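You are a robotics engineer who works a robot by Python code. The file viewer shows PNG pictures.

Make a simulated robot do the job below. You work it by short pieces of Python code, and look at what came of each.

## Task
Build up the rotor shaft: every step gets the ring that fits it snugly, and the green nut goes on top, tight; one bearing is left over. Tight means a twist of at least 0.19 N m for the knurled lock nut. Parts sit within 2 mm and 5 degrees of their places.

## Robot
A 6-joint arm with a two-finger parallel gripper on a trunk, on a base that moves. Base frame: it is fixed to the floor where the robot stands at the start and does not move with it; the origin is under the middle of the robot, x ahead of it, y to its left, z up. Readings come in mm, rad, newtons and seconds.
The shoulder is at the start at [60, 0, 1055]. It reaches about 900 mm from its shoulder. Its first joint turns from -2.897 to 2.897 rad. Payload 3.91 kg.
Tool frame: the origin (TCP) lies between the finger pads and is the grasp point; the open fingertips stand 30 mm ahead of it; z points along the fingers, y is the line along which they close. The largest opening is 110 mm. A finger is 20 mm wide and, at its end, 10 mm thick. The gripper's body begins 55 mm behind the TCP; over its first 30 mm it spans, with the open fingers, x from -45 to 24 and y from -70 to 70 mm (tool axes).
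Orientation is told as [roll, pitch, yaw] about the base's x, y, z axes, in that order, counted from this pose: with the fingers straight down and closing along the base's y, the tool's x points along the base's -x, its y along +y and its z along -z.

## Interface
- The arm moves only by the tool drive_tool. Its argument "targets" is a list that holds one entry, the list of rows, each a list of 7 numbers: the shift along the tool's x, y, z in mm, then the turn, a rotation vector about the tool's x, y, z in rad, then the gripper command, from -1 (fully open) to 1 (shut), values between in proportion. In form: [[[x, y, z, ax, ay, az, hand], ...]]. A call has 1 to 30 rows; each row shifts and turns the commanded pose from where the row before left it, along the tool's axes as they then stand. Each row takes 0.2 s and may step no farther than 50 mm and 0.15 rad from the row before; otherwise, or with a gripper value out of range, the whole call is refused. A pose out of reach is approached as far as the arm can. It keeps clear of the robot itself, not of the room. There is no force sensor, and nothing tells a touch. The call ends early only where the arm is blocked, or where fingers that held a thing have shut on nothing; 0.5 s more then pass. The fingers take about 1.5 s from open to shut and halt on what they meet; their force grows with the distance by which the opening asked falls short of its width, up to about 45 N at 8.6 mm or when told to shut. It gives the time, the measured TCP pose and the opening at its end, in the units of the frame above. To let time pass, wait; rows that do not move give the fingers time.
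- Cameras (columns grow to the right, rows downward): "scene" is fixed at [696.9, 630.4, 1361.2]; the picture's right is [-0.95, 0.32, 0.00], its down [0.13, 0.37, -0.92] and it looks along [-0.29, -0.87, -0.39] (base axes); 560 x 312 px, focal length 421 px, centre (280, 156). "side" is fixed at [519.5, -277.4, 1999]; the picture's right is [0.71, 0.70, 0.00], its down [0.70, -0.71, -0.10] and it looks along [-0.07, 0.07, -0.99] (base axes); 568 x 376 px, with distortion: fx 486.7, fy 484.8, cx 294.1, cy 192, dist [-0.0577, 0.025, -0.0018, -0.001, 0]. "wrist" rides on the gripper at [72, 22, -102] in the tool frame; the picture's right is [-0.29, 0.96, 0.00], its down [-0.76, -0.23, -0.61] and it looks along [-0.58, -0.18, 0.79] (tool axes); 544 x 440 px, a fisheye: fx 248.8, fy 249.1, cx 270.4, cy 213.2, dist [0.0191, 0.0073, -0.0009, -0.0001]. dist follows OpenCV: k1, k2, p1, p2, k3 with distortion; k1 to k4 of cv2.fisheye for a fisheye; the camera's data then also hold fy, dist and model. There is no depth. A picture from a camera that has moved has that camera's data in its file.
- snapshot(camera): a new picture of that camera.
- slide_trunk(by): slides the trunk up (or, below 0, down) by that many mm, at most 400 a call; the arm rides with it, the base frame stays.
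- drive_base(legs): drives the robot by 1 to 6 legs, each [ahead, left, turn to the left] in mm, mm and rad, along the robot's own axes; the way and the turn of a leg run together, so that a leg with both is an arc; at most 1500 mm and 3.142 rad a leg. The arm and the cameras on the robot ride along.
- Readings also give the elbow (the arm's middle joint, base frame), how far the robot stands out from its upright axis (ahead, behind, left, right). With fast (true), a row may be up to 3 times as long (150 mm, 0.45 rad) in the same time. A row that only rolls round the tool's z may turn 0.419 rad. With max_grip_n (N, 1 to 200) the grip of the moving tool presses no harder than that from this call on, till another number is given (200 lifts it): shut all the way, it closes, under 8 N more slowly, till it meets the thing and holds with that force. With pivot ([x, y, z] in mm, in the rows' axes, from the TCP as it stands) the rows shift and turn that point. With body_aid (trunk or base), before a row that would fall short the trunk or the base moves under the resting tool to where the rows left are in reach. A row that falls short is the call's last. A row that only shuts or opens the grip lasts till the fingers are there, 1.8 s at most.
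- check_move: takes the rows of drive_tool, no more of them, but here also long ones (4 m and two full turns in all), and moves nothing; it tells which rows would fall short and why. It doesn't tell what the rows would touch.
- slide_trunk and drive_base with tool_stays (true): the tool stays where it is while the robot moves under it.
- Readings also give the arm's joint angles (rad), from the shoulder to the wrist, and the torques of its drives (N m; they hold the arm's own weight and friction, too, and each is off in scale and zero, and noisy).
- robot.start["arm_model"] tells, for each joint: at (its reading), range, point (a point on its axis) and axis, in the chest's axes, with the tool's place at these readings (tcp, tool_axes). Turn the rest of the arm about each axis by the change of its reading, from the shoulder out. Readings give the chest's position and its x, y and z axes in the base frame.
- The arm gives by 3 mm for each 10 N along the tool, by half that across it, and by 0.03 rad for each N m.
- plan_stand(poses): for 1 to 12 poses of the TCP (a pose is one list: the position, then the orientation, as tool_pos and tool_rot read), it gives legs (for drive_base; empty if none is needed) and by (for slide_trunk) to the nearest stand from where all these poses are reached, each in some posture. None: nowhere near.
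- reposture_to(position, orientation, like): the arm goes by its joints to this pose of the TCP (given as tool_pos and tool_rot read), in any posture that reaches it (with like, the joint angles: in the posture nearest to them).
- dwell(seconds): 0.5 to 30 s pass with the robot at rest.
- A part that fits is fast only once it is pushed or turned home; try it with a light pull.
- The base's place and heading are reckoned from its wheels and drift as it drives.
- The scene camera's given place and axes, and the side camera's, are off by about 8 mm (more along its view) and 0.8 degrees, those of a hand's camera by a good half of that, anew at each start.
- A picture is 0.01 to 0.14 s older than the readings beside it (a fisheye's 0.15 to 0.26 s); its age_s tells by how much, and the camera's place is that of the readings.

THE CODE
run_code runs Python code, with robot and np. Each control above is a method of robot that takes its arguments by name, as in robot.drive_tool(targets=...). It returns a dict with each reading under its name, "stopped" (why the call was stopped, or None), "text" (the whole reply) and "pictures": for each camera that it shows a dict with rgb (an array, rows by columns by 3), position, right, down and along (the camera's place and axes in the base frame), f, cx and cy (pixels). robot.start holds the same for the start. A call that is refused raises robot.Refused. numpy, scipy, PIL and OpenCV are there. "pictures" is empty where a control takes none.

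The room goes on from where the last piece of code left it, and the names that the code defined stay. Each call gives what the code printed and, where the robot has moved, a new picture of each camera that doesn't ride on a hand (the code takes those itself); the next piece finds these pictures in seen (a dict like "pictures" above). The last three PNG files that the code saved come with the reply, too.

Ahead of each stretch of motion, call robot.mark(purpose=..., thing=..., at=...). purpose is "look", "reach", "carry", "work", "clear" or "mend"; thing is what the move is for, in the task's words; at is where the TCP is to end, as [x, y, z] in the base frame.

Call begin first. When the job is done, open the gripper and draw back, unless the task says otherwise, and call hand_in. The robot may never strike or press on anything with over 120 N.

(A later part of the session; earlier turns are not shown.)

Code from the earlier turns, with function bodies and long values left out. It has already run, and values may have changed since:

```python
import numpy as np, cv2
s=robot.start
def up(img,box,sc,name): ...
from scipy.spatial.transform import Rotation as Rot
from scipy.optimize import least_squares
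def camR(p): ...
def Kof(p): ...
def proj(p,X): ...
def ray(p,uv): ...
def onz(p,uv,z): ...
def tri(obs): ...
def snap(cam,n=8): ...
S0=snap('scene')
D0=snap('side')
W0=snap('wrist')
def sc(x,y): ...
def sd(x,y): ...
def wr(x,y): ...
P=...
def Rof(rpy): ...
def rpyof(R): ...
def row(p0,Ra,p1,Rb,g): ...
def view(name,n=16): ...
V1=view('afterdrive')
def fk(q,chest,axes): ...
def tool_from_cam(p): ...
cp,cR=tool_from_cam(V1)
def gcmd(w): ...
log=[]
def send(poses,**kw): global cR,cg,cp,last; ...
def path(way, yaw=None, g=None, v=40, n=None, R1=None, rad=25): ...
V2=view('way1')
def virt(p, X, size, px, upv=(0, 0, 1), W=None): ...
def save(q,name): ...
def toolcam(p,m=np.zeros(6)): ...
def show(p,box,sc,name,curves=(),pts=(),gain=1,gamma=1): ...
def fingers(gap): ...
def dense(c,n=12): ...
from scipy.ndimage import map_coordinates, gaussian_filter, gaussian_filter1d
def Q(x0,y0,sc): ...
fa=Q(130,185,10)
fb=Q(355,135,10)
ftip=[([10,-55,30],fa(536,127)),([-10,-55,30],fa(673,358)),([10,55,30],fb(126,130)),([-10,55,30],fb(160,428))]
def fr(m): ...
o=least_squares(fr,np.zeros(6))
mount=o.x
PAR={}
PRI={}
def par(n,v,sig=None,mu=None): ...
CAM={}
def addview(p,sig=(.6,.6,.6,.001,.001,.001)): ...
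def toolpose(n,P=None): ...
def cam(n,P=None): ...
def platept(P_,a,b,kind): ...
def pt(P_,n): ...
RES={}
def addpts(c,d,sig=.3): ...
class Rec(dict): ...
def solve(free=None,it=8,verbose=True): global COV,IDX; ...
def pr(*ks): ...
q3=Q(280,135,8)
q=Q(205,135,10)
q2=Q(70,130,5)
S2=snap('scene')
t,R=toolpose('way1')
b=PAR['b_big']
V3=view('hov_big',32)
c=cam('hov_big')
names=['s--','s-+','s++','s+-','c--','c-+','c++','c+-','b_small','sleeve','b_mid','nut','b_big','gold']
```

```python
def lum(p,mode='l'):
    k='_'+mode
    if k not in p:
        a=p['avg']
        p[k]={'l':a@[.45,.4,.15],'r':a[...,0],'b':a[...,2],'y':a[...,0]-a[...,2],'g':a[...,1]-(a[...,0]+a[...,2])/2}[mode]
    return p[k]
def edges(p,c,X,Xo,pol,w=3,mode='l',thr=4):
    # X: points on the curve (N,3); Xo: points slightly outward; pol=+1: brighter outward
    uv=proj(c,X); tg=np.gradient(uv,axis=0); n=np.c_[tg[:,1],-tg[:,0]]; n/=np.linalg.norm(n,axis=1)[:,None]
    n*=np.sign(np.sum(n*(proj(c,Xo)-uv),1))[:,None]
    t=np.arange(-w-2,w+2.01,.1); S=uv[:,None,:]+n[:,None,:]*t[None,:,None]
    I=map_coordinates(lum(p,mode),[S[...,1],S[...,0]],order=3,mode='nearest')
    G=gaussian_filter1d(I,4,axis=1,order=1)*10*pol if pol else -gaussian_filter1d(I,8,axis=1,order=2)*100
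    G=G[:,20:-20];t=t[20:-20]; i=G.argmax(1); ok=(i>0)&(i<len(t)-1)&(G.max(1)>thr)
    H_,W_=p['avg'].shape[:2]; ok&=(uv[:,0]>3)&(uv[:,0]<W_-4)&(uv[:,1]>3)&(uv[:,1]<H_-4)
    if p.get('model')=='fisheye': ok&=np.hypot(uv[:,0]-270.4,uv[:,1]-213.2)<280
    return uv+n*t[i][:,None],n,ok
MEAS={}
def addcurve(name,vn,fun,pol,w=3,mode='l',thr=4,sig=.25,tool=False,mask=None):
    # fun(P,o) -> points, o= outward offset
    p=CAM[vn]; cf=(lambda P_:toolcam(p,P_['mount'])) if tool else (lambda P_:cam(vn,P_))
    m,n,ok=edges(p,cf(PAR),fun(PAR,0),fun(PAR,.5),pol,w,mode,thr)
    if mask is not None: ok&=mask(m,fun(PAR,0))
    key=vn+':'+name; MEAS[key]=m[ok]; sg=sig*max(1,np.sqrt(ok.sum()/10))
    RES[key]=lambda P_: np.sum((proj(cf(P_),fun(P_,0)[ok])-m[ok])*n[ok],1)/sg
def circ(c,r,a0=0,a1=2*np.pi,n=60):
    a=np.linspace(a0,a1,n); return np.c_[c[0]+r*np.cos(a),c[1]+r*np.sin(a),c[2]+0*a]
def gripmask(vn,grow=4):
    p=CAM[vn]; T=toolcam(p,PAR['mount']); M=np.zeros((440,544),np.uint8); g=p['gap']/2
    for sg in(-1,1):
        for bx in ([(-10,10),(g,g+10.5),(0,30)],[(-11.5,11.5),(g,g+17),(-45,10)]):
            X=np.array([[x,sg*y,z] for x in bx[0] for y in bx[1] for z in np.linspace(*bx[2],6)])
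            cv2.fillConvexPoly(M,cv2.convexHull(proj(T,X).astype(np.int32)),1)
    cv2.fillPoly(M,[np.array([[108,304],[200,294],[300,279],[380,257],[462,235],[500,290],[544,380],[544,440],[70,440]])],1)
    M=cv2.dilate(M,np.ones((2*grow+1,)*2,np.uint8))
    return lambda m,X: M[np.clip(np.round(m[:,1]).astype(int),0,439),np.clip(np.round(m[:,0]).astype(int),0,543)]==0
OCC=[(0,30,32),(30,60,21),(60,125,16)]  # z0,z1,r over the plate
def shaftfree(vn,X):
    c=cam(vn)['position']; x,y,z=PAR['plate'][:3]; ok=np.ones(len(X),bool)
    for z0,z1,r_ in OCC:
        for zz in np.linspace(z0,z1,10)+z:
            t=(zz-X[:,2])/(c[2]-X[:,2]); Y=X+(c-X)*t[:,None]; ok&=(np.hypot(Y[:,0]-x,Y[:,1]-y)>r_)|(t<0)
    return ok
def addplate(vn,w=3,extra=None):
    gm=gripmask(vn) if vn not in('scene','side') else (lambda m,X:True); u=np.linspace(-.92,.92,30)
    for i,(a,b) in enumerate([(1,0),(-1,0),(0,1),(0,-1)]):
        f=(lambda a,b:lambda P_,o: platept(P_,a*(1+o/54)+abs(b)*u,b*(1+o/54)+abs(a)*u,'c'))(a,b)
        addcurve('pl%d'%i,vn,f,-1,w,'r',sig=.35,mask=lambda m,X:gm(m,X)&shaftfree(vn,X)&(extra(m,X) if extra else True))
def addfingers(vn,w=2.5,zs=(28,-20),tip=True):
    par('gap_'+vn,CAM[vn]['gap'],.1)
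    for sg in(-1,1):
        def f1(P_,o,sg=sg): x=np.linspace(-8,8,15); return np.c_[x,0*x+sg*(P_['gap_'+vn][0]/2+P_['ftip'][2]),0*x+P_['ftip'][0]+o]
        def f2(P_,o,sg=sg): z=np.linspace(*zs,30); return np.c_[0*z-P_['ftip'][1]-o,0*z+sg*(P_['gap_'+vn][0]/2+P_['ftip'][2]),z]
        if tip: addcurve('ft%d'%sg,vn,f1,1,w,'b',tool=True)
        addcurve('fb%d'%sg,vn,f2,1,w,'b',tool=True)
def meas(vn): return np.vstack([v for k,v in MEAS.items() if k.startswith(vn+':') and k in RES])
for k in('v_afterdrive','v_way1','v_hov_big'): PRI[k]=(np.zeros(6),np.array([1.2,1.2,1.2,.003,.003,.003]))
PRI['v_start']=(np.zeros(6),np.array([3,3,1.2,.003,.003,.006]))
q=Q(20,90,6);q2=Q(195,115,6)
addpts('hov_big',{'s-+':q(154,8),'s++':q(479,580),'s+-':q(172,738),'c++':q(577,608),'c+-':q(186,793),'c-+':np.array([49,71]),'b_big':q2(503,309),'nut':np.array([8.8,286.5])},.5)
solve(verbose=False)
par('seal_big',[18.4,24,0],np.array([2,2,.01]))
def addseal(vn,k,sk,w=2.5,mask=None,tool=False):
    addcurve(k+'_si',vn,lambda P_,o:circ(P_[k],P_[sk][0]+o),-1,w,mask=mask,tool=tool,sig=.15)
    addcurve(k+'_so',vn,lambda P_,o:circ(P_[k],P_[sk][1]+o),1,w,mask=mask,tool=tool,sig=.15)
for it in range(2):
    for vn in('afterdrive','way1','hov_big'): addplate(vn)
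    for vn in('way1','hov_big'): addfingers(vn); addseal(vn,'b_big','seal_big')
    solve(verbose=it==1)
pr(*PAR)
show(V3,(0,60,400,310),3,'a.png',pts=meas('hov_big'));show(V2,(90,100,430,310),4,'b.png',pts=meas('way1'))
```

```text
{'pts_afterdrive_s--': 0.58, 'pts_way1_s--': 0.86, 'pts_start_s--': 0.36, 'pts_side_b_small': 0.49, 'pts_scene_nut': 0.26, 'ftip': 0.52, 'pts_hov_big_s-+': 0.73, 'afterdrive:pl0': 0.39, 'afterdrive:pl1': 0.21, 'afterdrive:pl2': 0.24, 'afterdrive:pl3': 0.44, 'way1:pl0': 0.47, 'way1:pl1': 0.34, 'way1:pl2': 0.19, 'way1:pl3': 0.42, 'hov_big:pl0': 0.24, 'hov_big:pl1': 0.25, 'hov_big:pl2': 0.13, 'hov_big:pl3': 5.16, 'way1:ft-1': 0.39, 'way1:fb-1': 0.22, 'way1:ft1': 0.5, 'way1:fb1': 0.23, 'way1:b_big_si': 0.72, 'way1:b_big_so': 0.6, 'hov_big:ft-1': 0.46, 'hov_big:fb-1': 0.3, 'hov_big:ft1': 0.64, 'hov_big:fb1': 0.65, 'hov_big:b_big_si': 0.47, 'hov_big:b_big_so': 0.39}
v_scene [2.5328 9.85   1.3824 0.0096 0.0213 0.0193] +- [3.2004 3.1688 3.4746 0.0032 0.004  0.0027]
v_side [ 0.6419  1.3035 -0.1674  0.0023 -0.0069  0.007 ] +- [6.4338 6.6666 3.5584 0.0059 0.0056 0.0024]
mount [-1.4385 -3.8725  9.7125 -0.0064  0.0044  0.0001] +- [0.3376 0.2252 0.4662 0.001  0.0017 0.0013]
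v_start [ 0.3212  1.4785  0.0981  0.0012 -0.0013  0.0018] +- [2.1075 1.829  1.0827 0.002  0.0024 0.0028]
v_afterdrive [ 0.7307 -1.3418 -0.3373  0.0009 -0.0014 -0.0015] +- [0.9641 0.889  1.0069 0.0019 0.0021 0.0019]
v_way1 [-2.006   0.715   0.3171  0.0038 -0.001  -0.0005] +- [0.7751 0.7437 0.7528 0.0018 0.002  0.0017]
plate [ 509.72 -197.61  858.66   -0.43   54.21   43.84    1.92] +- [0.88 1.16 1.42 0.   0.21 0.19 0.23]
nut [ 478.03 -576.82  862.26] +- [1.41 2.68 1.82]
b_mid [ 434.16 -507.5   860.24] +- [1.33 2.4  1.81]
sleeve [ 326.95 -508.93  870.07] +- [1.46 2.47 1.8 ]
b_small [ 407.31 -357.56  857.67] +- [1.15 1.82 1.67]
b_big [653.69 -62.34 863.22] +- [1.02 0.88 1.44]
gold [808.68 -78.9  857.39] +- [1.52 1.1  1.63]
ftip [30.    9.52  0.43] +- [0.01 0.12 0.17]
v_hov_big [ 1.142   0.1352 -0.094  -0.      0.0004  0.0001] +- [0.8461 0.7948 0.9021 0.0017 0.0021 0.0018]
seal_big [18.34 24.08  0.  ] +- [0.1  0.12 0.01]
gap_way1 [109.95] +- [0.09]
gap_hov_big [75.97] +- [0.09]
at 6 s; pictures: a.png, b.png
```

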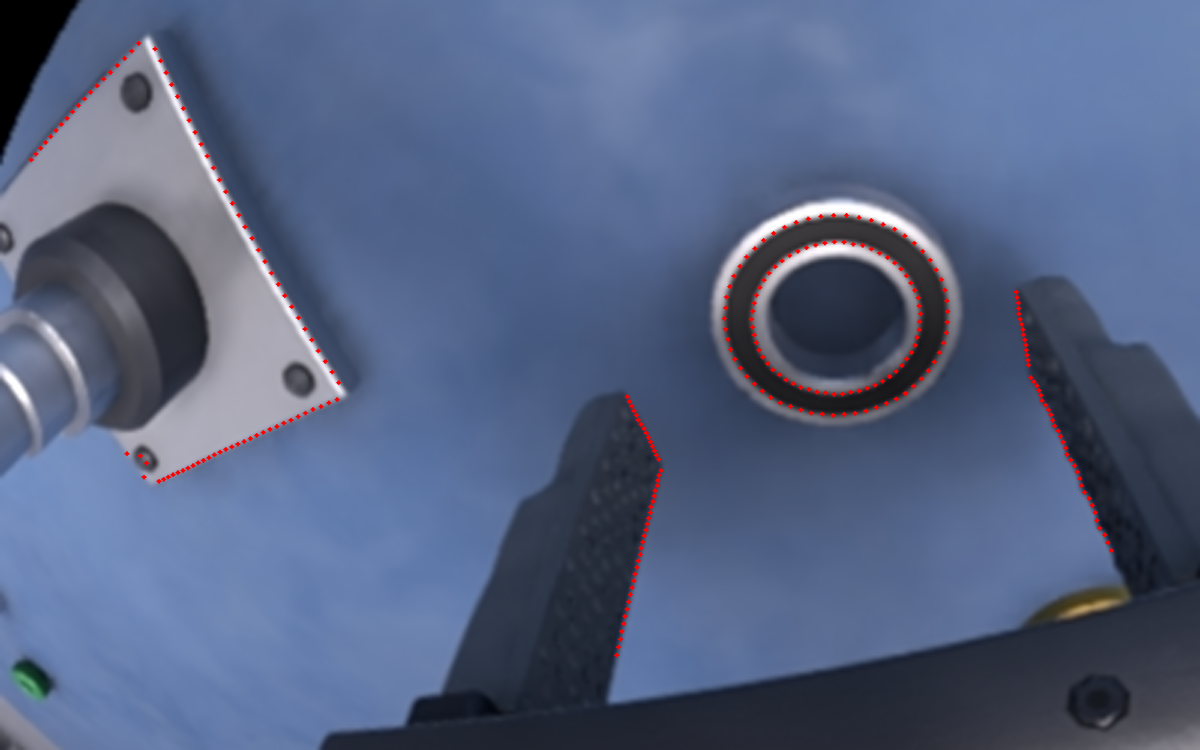

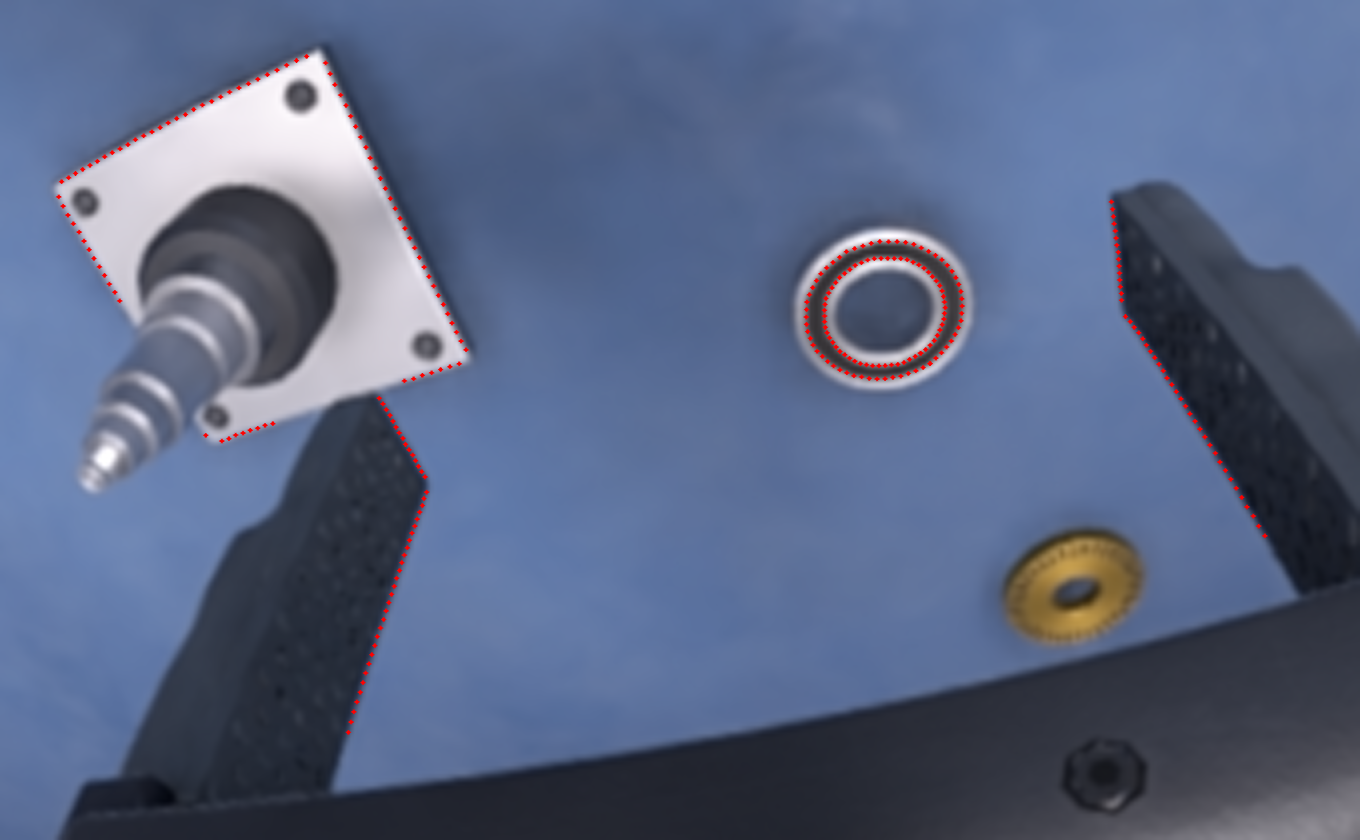

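```python
def addview(p,sig=(.8,.8,.8,.003,.003,.005),dz=0):
    p['T0']=cp.copy()+[0,0,dz]; p['R0']=cR.copy(); CAM[p['name']]=p; par('v_'+p['name'],np.zeros(6),np.array(sig))
for p,l in((V2,log[0]),(V3,log[1])):
    p['T0']=l['cp'];p['R0']=l['cR']; par('v_'+p['name'],np.zeros(6),np.array((.8,.8,.8,.003,.003,.005)))
del RES['hov_big:pl3']
solve(verbose=False); pr('mount','v_afterdrive','v_way1','v_hov_big','plate','b_big','seal_big')
b=PAR['b_big'];c=cam('hov_big')
show(V3,(228,112,328,212),10,'a.png',[proj(c,circ(b,27.5)),proj(c,circ(b,15)),proj(c,circ(b-[0,0,13],15)),proj(c,circ(b-[0,0,13],27.5))],gamma=.6)
def fitcirc(vn,uvs,z0=900,r0=12):
    c=cam(vn); x,y=PAR['plate'][:2]
    o=least_squares(lambda v:np.hypot(*(onz(c,uvs,v[0])[:,:2]-[x,y]).T)-v[1],[z0,r0]); return o.x
x,y,z=PAR['plate'][:3]
steps=[(30,0),(30,22),(18,40),(15,53),(12.5,78),(10,86),(7.5,95),(5,108)]
vq=virt(cam('way1'),[x,y,z+60],120,1080)
show(vq,(0,0,1080,1080),1,'b.png',[proj(vq,circ([x,y,z+h],r_)) for r_,h in steps])
vs=virt(cam('scene'),[x,y,z+55],135,1080)
show(vs,(0,0,1080,1080),1,'c.png',[proj(vs,circ([x,y,z+h],r_)) for r_,h in steps])
```

```text
mount [-1.391  -3.9075  9.7476 -0.0065  0.0039 -0.0002] +- [0.3364 0.2247 0.4656 0.001  0.0017 0.0013]
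v_afterdrive [ 0.8563 -0.9415 -0.7009  0.0024 -0.0016 -0.0023] +- [0.9377 0.8503 0.9916 0.0019 0.0021 0.0021]
v_way1 [ 0.0193  0.5628  1.0315  0.002  -0.0013  0.0032] +- [0.5715 0.5423 0.55   0.0018 0.0019 0.0022]
v_hov_big [-0.4576 -0.4345 -0.6824 -0.0019  0.0011  0.0031] +- [0.6108 0.5792 0.6357 0.0019 0.0021 0.0023]
plate [ 510.35 -197.62  856.46   -0.43   54.35   43.95    1.93] +- [0.72 0.95 1.16 0.   0.19 0.17 0.23]
b_big [654.96 -62.2  861.07] +- [0.79 0.66 1.18]
seal_big [18.41 24.18  0.  ] +- [0.09 0.12 0.01]
at 6 s; pictures: a.png, b.png, c.png
```

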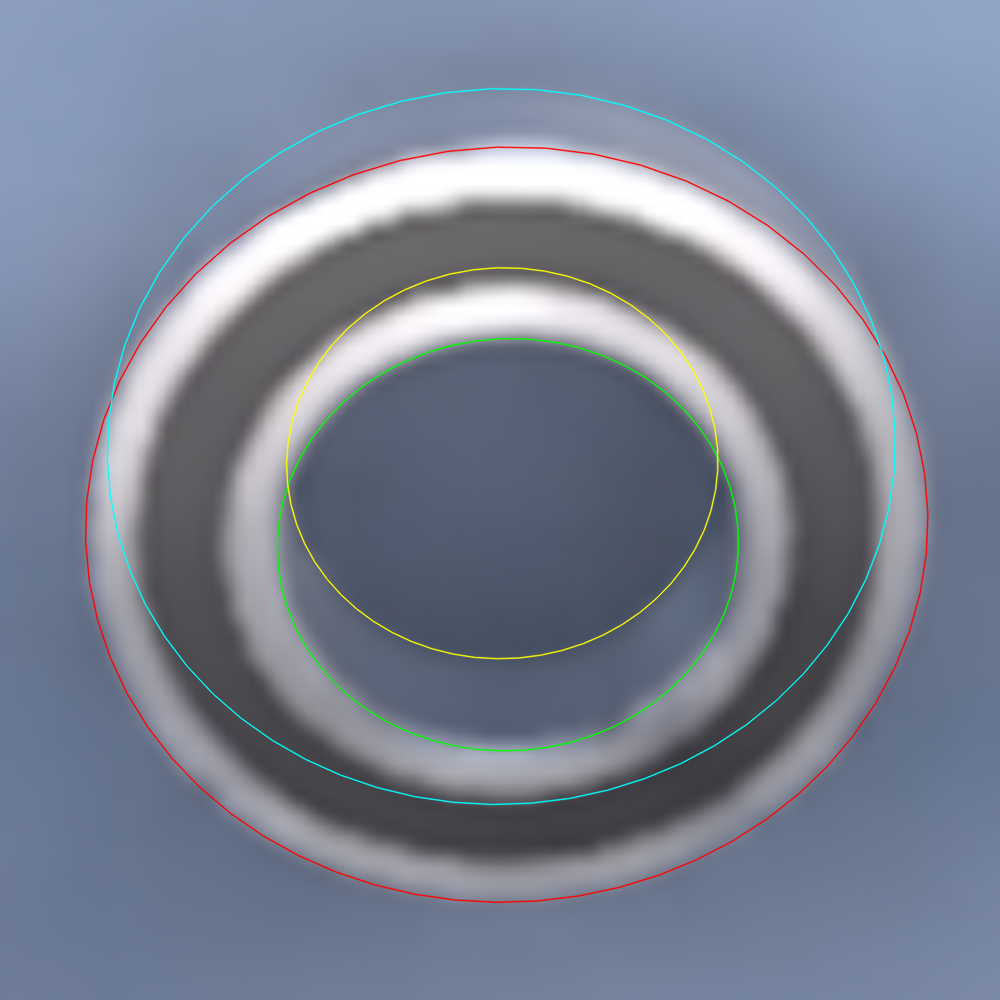

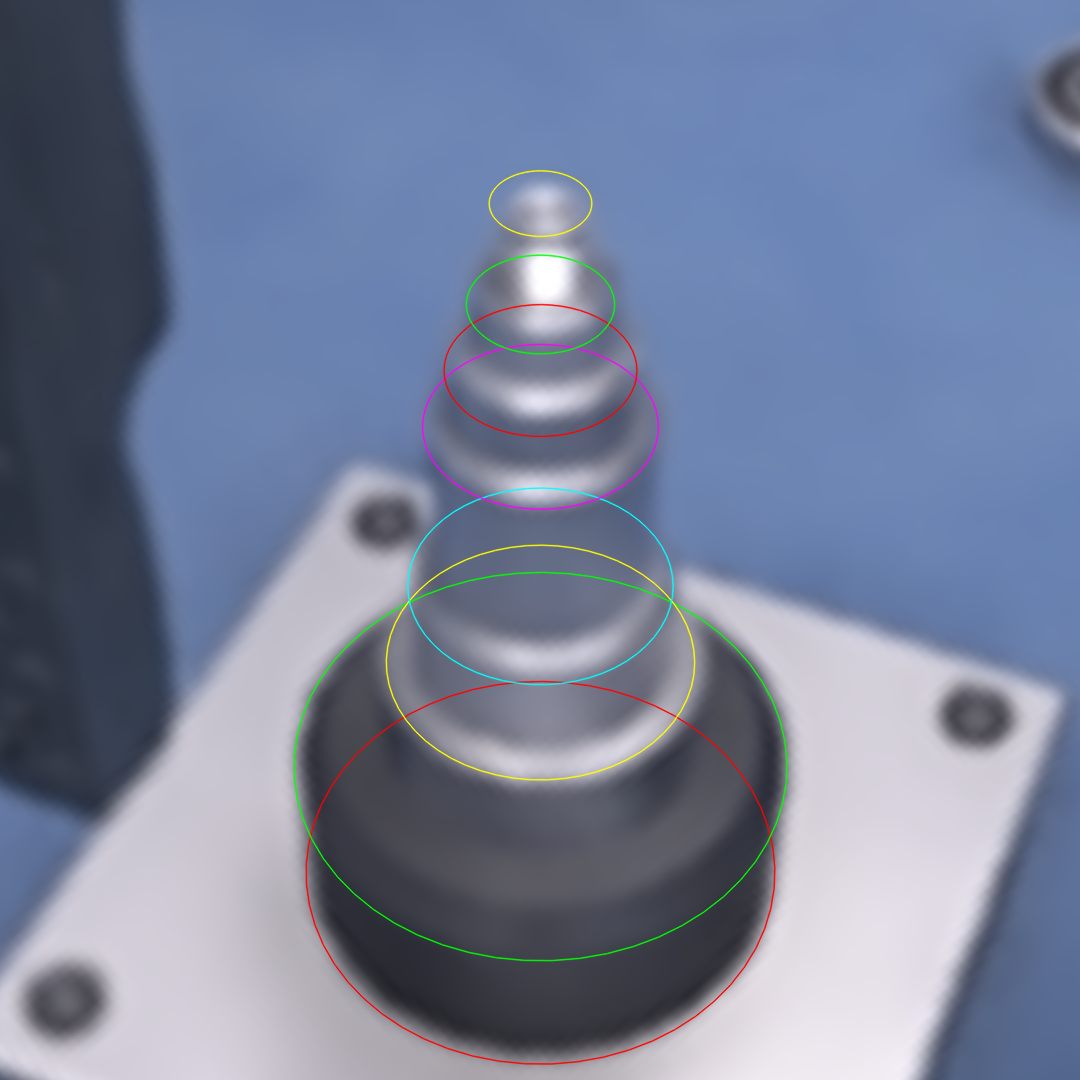

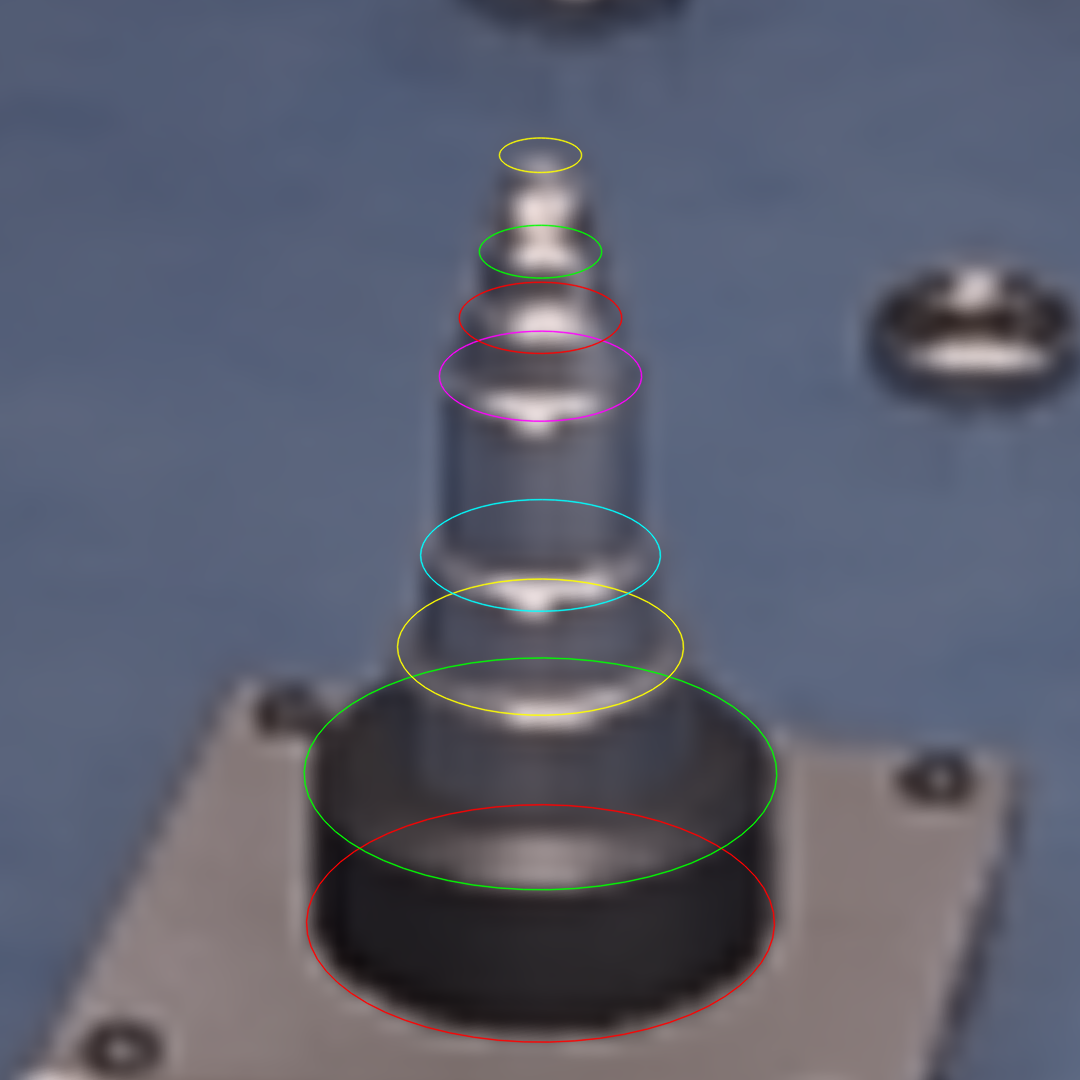

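```python
tgt=np.r_[PAR['b_big'][:2],880.0]-PAR['v_hov_big'][:3]
ps=path([tgt],n=3); ps.append((tgt,cR,1.0))
send(ps)
V4=view('grip_big',32); addview(V4)
addplate('grip_big',w=4); solve(['v_grip_big']); pr('v_grip_big')
show(V4,(0,0,544,440),2,'a.png',[proj(toolcam(V4,PAR['mount']),dense(f)) for f in fingers(V4['gap'])]+[proj(cam('grip_big'),circ(PAR['b_big'],27.5))],meas('grip_big'))
show(V4,(200,130,370,260),6,'b.png',[proj(toolcam(V4,PAR['mount']),circ([0,0,19],r_)) for r_ in(15,27.5)])
```

```text
t 8.6 stopped None gap 54.3 
 cmd [655.42 -61.77 880.68] [ 0.    0.   -0.44] 
 read [654.6, -62.4, 881.9] [0.003, 0.005, -0.437] 
 cam [656.08 -62.2  882.16] [ 0.0023  0.004  -0.4384] 
 fk [655.38 -61.48 881.99] [ 0.0041  0.0052 -0.4384] 
 q [-0.393, 0.845, 0.0, 1.395, 0.007, 0.904, 0.391] tau [-0.44, -18.82, 0.15, -4.58, 0.08, 0.08, 0.0] chest [105.1, -15.3, 1055.3]
{'grip_big:pl0': 0.16, 'grip_big:pl2': 0.23, 'grip_big:pl3': 2.3}
v_grip_big [-0.4606  0.491   0.2521 -0.002   0.0034 -0.0002] +- [0.3764 0.6257 0.5464 0.0022 0.0024 0.0023]
at 9 s; pictures: scene, side, a.png, b.png
```

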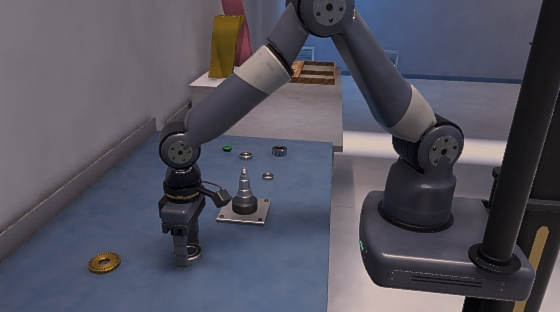

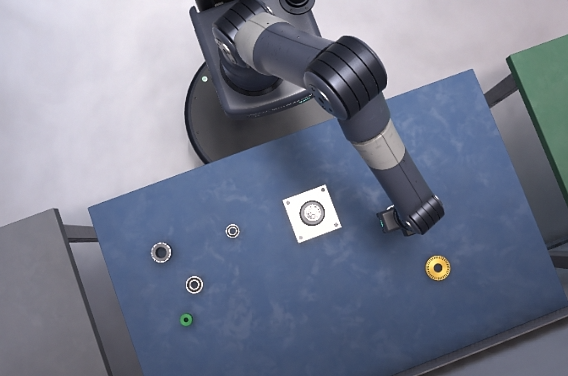

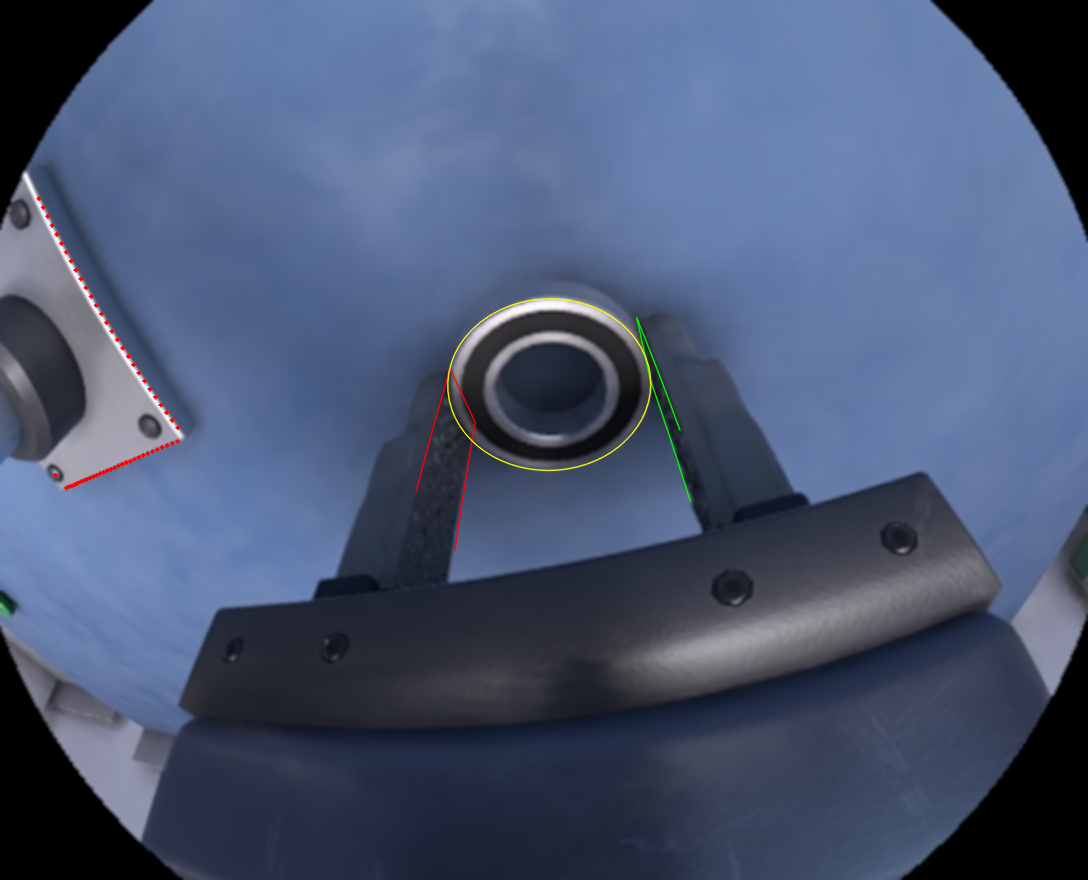

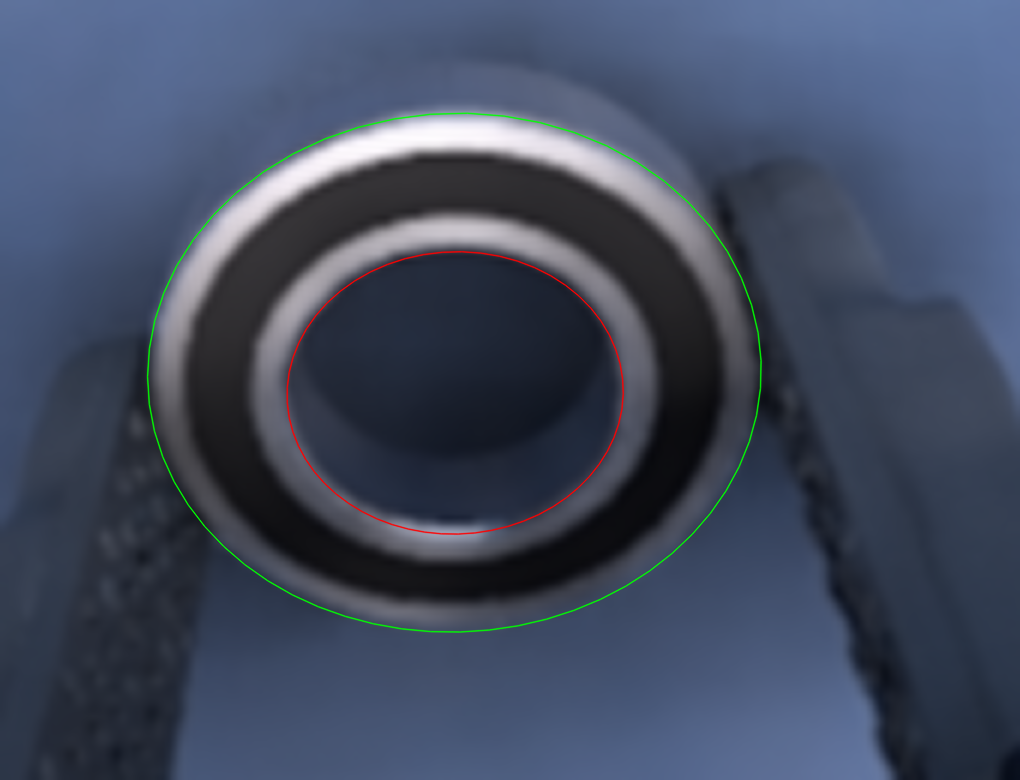

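```python
del RES['grip_big:pl3']
SH=PAR['plate'][:2].copy()
robot.mark(purpose="carry",thing="large bearing",at=[float(SH[0]),float(SH[1]),929])
send(path([[cp[0],cp[1],925],[578,-135,1022],[SH[0],SH[1],1022],[SH[0],SH[1],990]],rad=28))
V5=view('sh_big',32); addview(V5)
x,y,z=PAR['plate'][:3]
steps=[(29,0),(18,40),(15,54),(12.5,79),(10,88.5),(7.5,97),(4,108)]
c=cam('sh_big')
show(V5,(0,0,544,440),2,'a.png',[proj(c,circ([x,y,z+h],r_)) for r_,h in steps],proj(c,[pt(PAR,k) for k in names[:8]]))
show(V5,(185,50,365,250),5,'b.png')
```

```text
t 11.0 stopped None gap 54.3 
 cmd [ 510.35 -197.62  990.  ] [ 0.    0.   -0.44] 
 read [508.8, -197.2, 988.3] [-0.004, 0.002, -0.438] 
 cam [ 510.19 -198.73  990.04] [-0.0025  0.0002 -0.437 ] 
 fk [ 508.61 -197.8   989.56] [-0.0014  0.0019 -0.439 ] 
 q [-0.017, 0.408, 0.0, 1.733, -0.002, 1.002, 0.021] tau [-0.47, -13.21, 0.18, -5.49, 0.01, 0.03, 0.04] chest [104.6, -15.6, 1055.3]
at 11 s; pictures: scene, side, a.png, b.png
```

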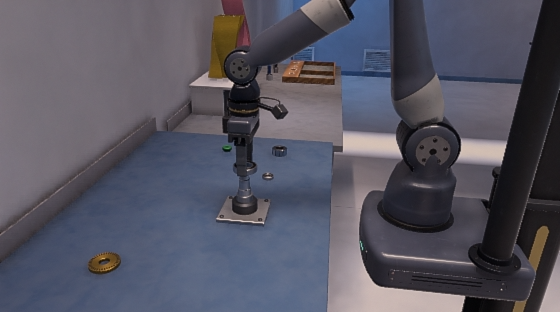

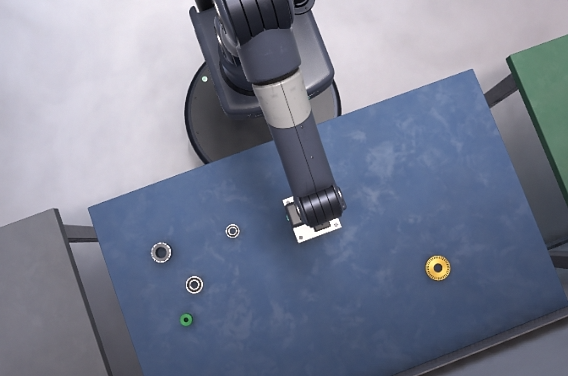

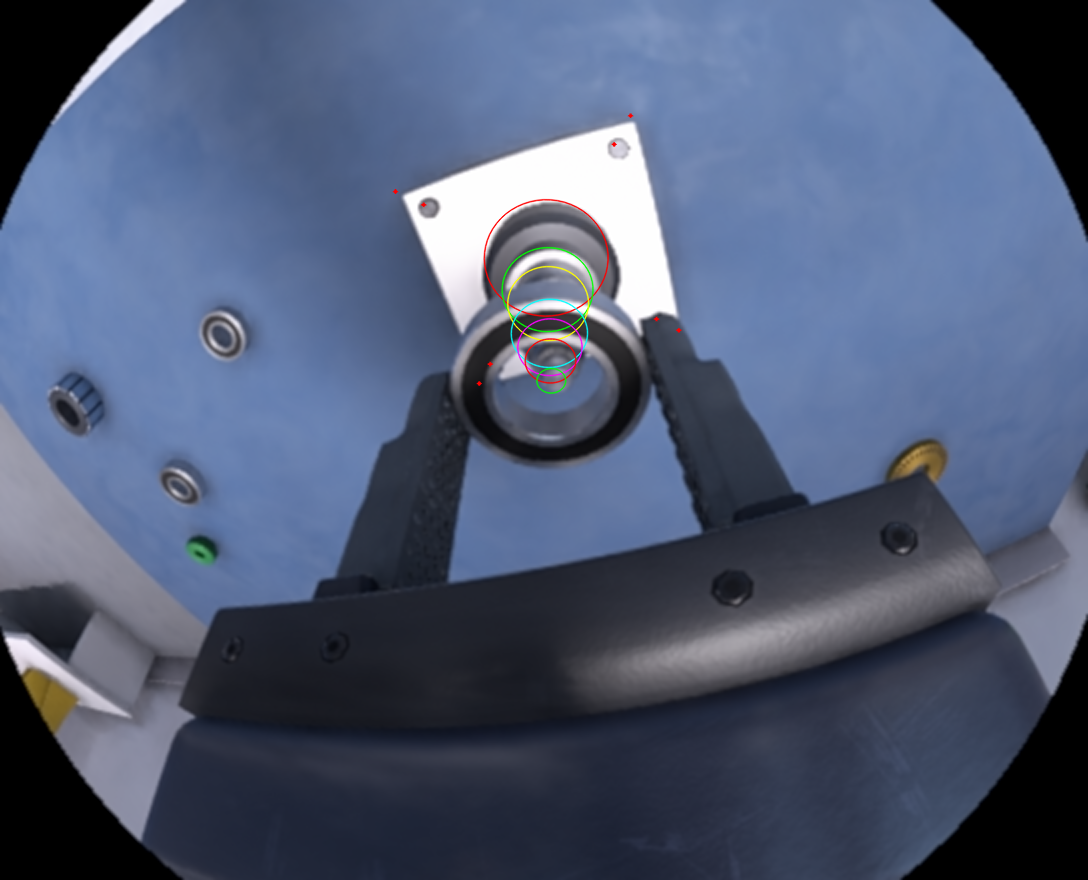

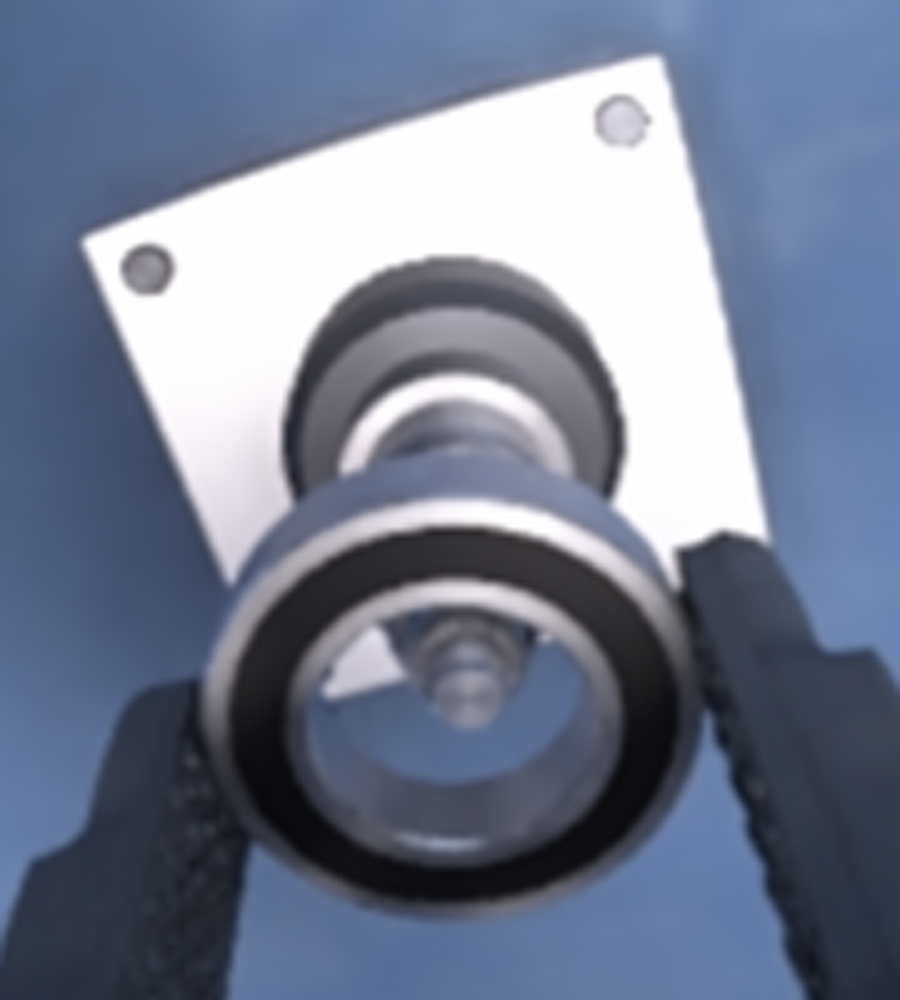

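```python
show(V5,(15,145,135,290),7,'a.png')
q=Q(185,50,5)
addpts('sh_big',{'s--':q(147,269),'s-+':q(621,121),'c--':q(78,238),'c-+':q(663,52),'c+-':q(331,704)},.4)
solve(['v_sh_big'],verbose=False); pr('v_sh_big')
S5=snap('scene'); t,R=toolpose('sh_big')
show(S5,(215,150,275,230),13,'b.png',[proj(cam('scene'),dense(f)@R.T+t) for f in fingers(54.3)]+[proj(cam('scene'),circ([0,0,20],27.5)@R.T+t)],gamma=.7)
print(proj(cam('sh_big'),[pt(PAR,k) for k in names[8:12]]))
```

```text
v_sh_big [-2.1602 -0.1578  0.7165 -0.0013  0.0037  0.0011] +- [0.3885 0.4055 0.5602 0.0027 0.0027 0.003 ]
[[110.43850058 167.21184703]
 [ 33.53663628 205.12093333]
 [ 89.50198209 242.71429623]
 [ 99.38675172 275.90265843]]
at 11 s; pictures: a.png, b.png
```

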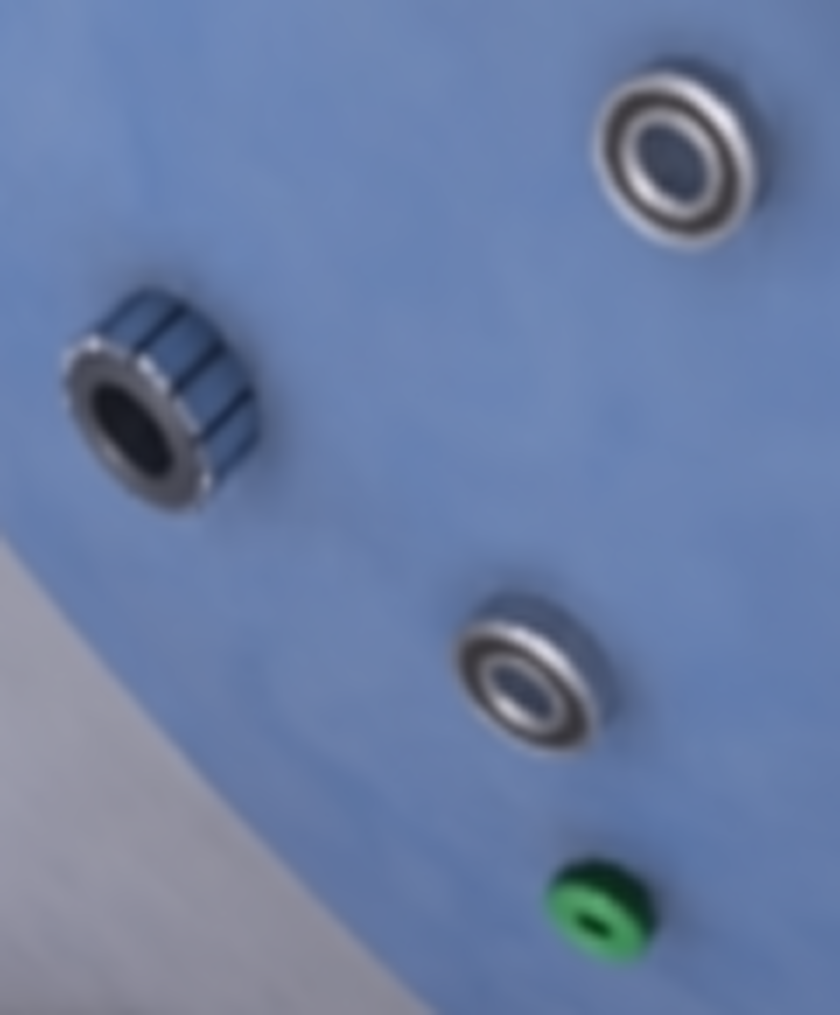

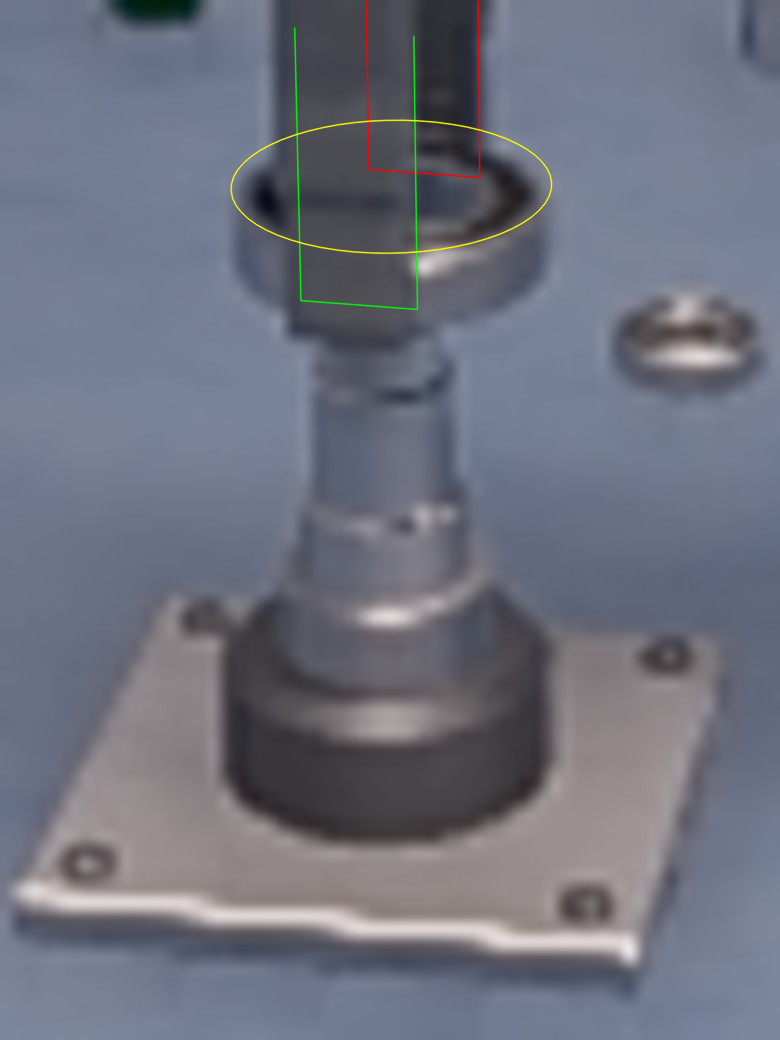

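```python
q=Q(15,145,7)
addpts('sh_big',{'b_small':q(674,162),'sleeve':q(132,430),'b_mid':q(523,692),'nut':q(593,922)},.3)
def hcirc(P_,k,r_,dz=0,a0=0,a1=2*np.pi,n=60):
    h=P_[k]; return circ([0,0,dz],r_,a0,a1,n)@Rot.from_rotvec([h[3],h[4],0]).as_matrix().T+h[:3]
def tow(vn,P_,X): t,R=toolpose(vn,P_); return X@R.T+t
def ringmask(vn,k,r_,th):
    M=np.zeros((440,544),np.uint8); T=toolcam(CAM[vn],PAR['mount'])
    cv2.fillConvexPoly(M,cv2.convexHull(proj(T,np.vstack([hcirc(PAR,k,r_+2),hcirc(PAR,k,r_+2,th)])).astype(np.int32)),1)
    return lambda m,X: M[np.clip(np.round(m[:,1]).astype(int),0,439),np.clip(np.round(m[:,0]).astype(int),0,543)]==0
def addfixed(name,img,cn,fun,pol,w=2,mode='l',thr=3,sig=.25):
    m,n,ok=edges(img,cam(cn),fun(PAR,0),fun(PAR,.5),pol,w,mode,thr); MEAS[name]=m[ok]; sg=sig*max(1,np.sqrt(ok.sum()/4))
    RES[name]=lambda P_: np.sum((proj(cam(cn,P_),fun(P_,0)[ok])-m[ok])*n[ok],1)/sg
def sil(cpos,A,B,r_,sg,n=8):
    X=np.linspace(A,B,n); ax=(B-A)/np.linalg.norm(B-A); v=cpos-A; v=v-ax*(v@ax); D=np.linalg.norm(v); v/=D
    return X+r_*(v*r_/D+sg*np.cross(ax,v)*np.sqrt(1-(r_/D)**2))
par('h_big',[0,0,20,0,0],np.array([1.5,.15,1.5,.01,.02]))
par('hub',[29.3,18,40],np.array([2,2,3]))
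for it in range(2):
    addplate('sh_big',extra=ringmask('sh_big','h_big',27.5,13)); RES.pop('sh_big:pl0')
    addcurve('si','sh_big',lambda P_,o:hcirc(P_,'h_big',P_['seal_big'][0]+o),-1,tool=True,sig=.15)
    addcurve('so','sh_big',lambda P_,o:hcirc(P_,'h_big',P_['seal_big'][1]+o),1,tool=True,sig=.15)
    addfingers('sh_big',zs=(0,-25),tip=False)
    for sg in(-1,1):
        addfixed('S5:ring%d'%sg,S5,'scene',lambda P_,o,sg=sg:sil(cam('scene',P_)['position'],*tow('sh_big',P_,P_['h_big'][:3]+np.array([[0,0,3],[0,0,11]])),27.5+o,sg),-1,mode='y',thr=1.5)
        addfixed('S5:hub%d'%sg,S5,'scene',lambda P_,o,sg=sg:sil(cam('scene',P_)['position'],P_['plate'][:3]+[0,0,3],P_['plate'][:3]+[0,0,18],P_['hub'][0]+o,sg),1,mode='r')
    addfixed('S2:tip',S2,'scene',lambda P_,o:tow('way1',P_,np.linspace([-7,-55,30+o],[5,-55,30+o],8)),1,mode='b')
    addfixed('S2:back',S2,'scene',lambda P_,o:tow('way1',P_,np.linspace([-10-o,-55,26],[-10-o,-55,10],8)),1,mode='b')
    solve(verbose=it==1)
pr(*PAR)
show(V5,(185,50,365,290),4,'a.png',pts=meas('sh_big'))
show(S5,(215,150,275,230),13,'b.png',[proj(cam('scene'),tow('sh_big',PAR,hcirc(PAR,'h_big',r_,dz))) for r_,dz in((27.5,0),(27.5,13),(21,0))],meas('S5'),gamma=.7)
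print('ring bottom',tow('sh_big',PAR,hcirc(PAR,'h_big',0,13,n=1)),PAR['plate'][:3])
```

```text
{'pts_afterdrive_s--': 0.56, 'pts_way1_s--': 0.9, 'pts_start_s--': 0.38, 'pts_side_b_small': 0.53, 'pts_scene_nut': 0.49, 'ftip': 0.52, 'pts_hov_big_s-+': 0.75, 'afterdrive:pl0': 0.49, 'afterdrive:pl1': 0.28, 'afterdrive:pl2': 0.26, 'afterdrive:pl3': 0.54, 'way1:pl0': 0.34, 'way1:pl1': 0.29, 'way1:pl2': 0.2, 'way1:pl3': 0.46, 'hov_big:pl0': 0.17, 'hov_big:pl1': 0.19, 'hov_big:pl2': 0.13, 'way1:ft-1': 0.37, 'way1:fb-1': 0.27, 'way1:ft1': 0.5, 'way1:fb1': 0.23, 'way1:b_big_si': 0.84, 'way1:b_big_so': 0.7, 'hov_big:ft-1': 0.45, 'hov_big:fb-1': 0.24, 'hov_big:ft1': 0.6, 'hov_big:fb1': 0.69, 'hov_big:b_big_si': 0.34, 'hov_big:b_big_so': 0.29, 'grip_big:pl0': 0.16, 'grip_big:pl2': 0.15, 'pts_sh_big_s--': 7.57, 'pts_sh_big_b_small': 0.38, 'sh_big:pl1': 0.27, 'sh_big:pl2': 0.27, 'sh_big:pl3': 0.26, 'sh_big:si': 0.52, 'sh_big:so': 0.41, 'sh_big:fb-1': 0.3, 'sh_big:fb1': 0.97, 'S5:ring-1': 1.47, 'S5:hub-1': 0.29, 'S5:ring1': 1.42, 'S5:hub1': 0.48, 'S2:tip': 0.28, 'S2:back': 0.25}
v_scene [ 2.1618 16.0488  4.8934  0.011   0.0173  0.0209] +- [2.106  2.4546 2.2268 0.0021 0.0024 0.0024]
v_side [ 0.5576  1.6374  1.147   0.0018 -0.0083  0.006 ] +- [6.4068 6.6179 2.8828 0.0058 0.0056 0.0023]
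mount [-1.4714 -3.7271  9.7255 -0.0056  0.0047  0.0006] +- [0.2638 0.1518 0.2981 0.0007 0.0015 0.0011]
v_start [ 0.7771  2.6227 -0.2022  0.0029 -0.0014  0.0022] +- [2.0278 1.7512 1.0731 0.0019 0.0024 0.0028]
v_afterdrive [ 1.5648 -0.7398 -1.0328  0.0027 -0.0028 -0.0012] +- [0.8913 0.8054 0.9478 0.0018 0.002  0.0019]
v_way1 [ 0.8779  0.6317  0.3243  0.0017 -0.0023  0.0042] +- [0.4604 0.4534 0.4689 0.0016 0.0017 0.0019]
plate [ 511.25 -197.46  856.11   -0.43   54.26   44.02    1.95] +- [0.51 0.62 0.69 0.   0.13 0.13 0.22]
nut [ 479.12 -578.2   859.32] +- [1.09 1.86 1.2 ]
b_mid [ 435.21 -508.5   857.66] +- [1.   1.66 1.18]
sleeve [ 327.78 -509.85  867.35] +- [1.12 1.75 1.19]
b_small [ 408.53 -358.    854.82] +- [0.8  1.21 1.09]
b_big [655.67 -62.15 860.65] +- [0.54 0.51 0.73]
gold [811.93 -78.94 854.52] +- [0.99 0.79 1.09]
ftip [30.    9.51  0.41] +- [0.01 0.12 0.1 ]
v_hov_big [ 0.2702 -0.4525 -1.1755 -0.0014  0.      0.0043] +- [0.4711 0.4767 0.485  0.0018 0.002  0.002 ]
seal_big [18.33 24.21  0.  ] +- [0.06 0.08 0.01]
gap_way1 [109.99] +- [0.09]
gap_hov_big [76.] +- [0.07]
v_grip_big [-0.0014  0.1448 -0.1944  0.0012  0.0013  0.0025] +- [0.5312 0.7114 0.6367 0.0027 0.0025 0.0028]
v_sh_big [-1.9303 -0.3602  1.5409  0.0035  0.0009  0.0023] +- [0.5109 0.5444 0.4927 0.0018 0.0022 0.0019]
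h_big [-0.28 -0.07 19.68 -0.    0.  ] +- [0.26 0.07 0.4  0.   0.  ]
hub [29.64 18.   40.  ] +- [0.23 2.   3.  ]
gap_sh_big [54.23] +- [0.08]
ring bottom [[ 508.62251214 -198.02949953  958.85696667]] [ 511.24612239 -197.45859651  856.10764944]
at 11 s; pictures: a.png, b.png
```

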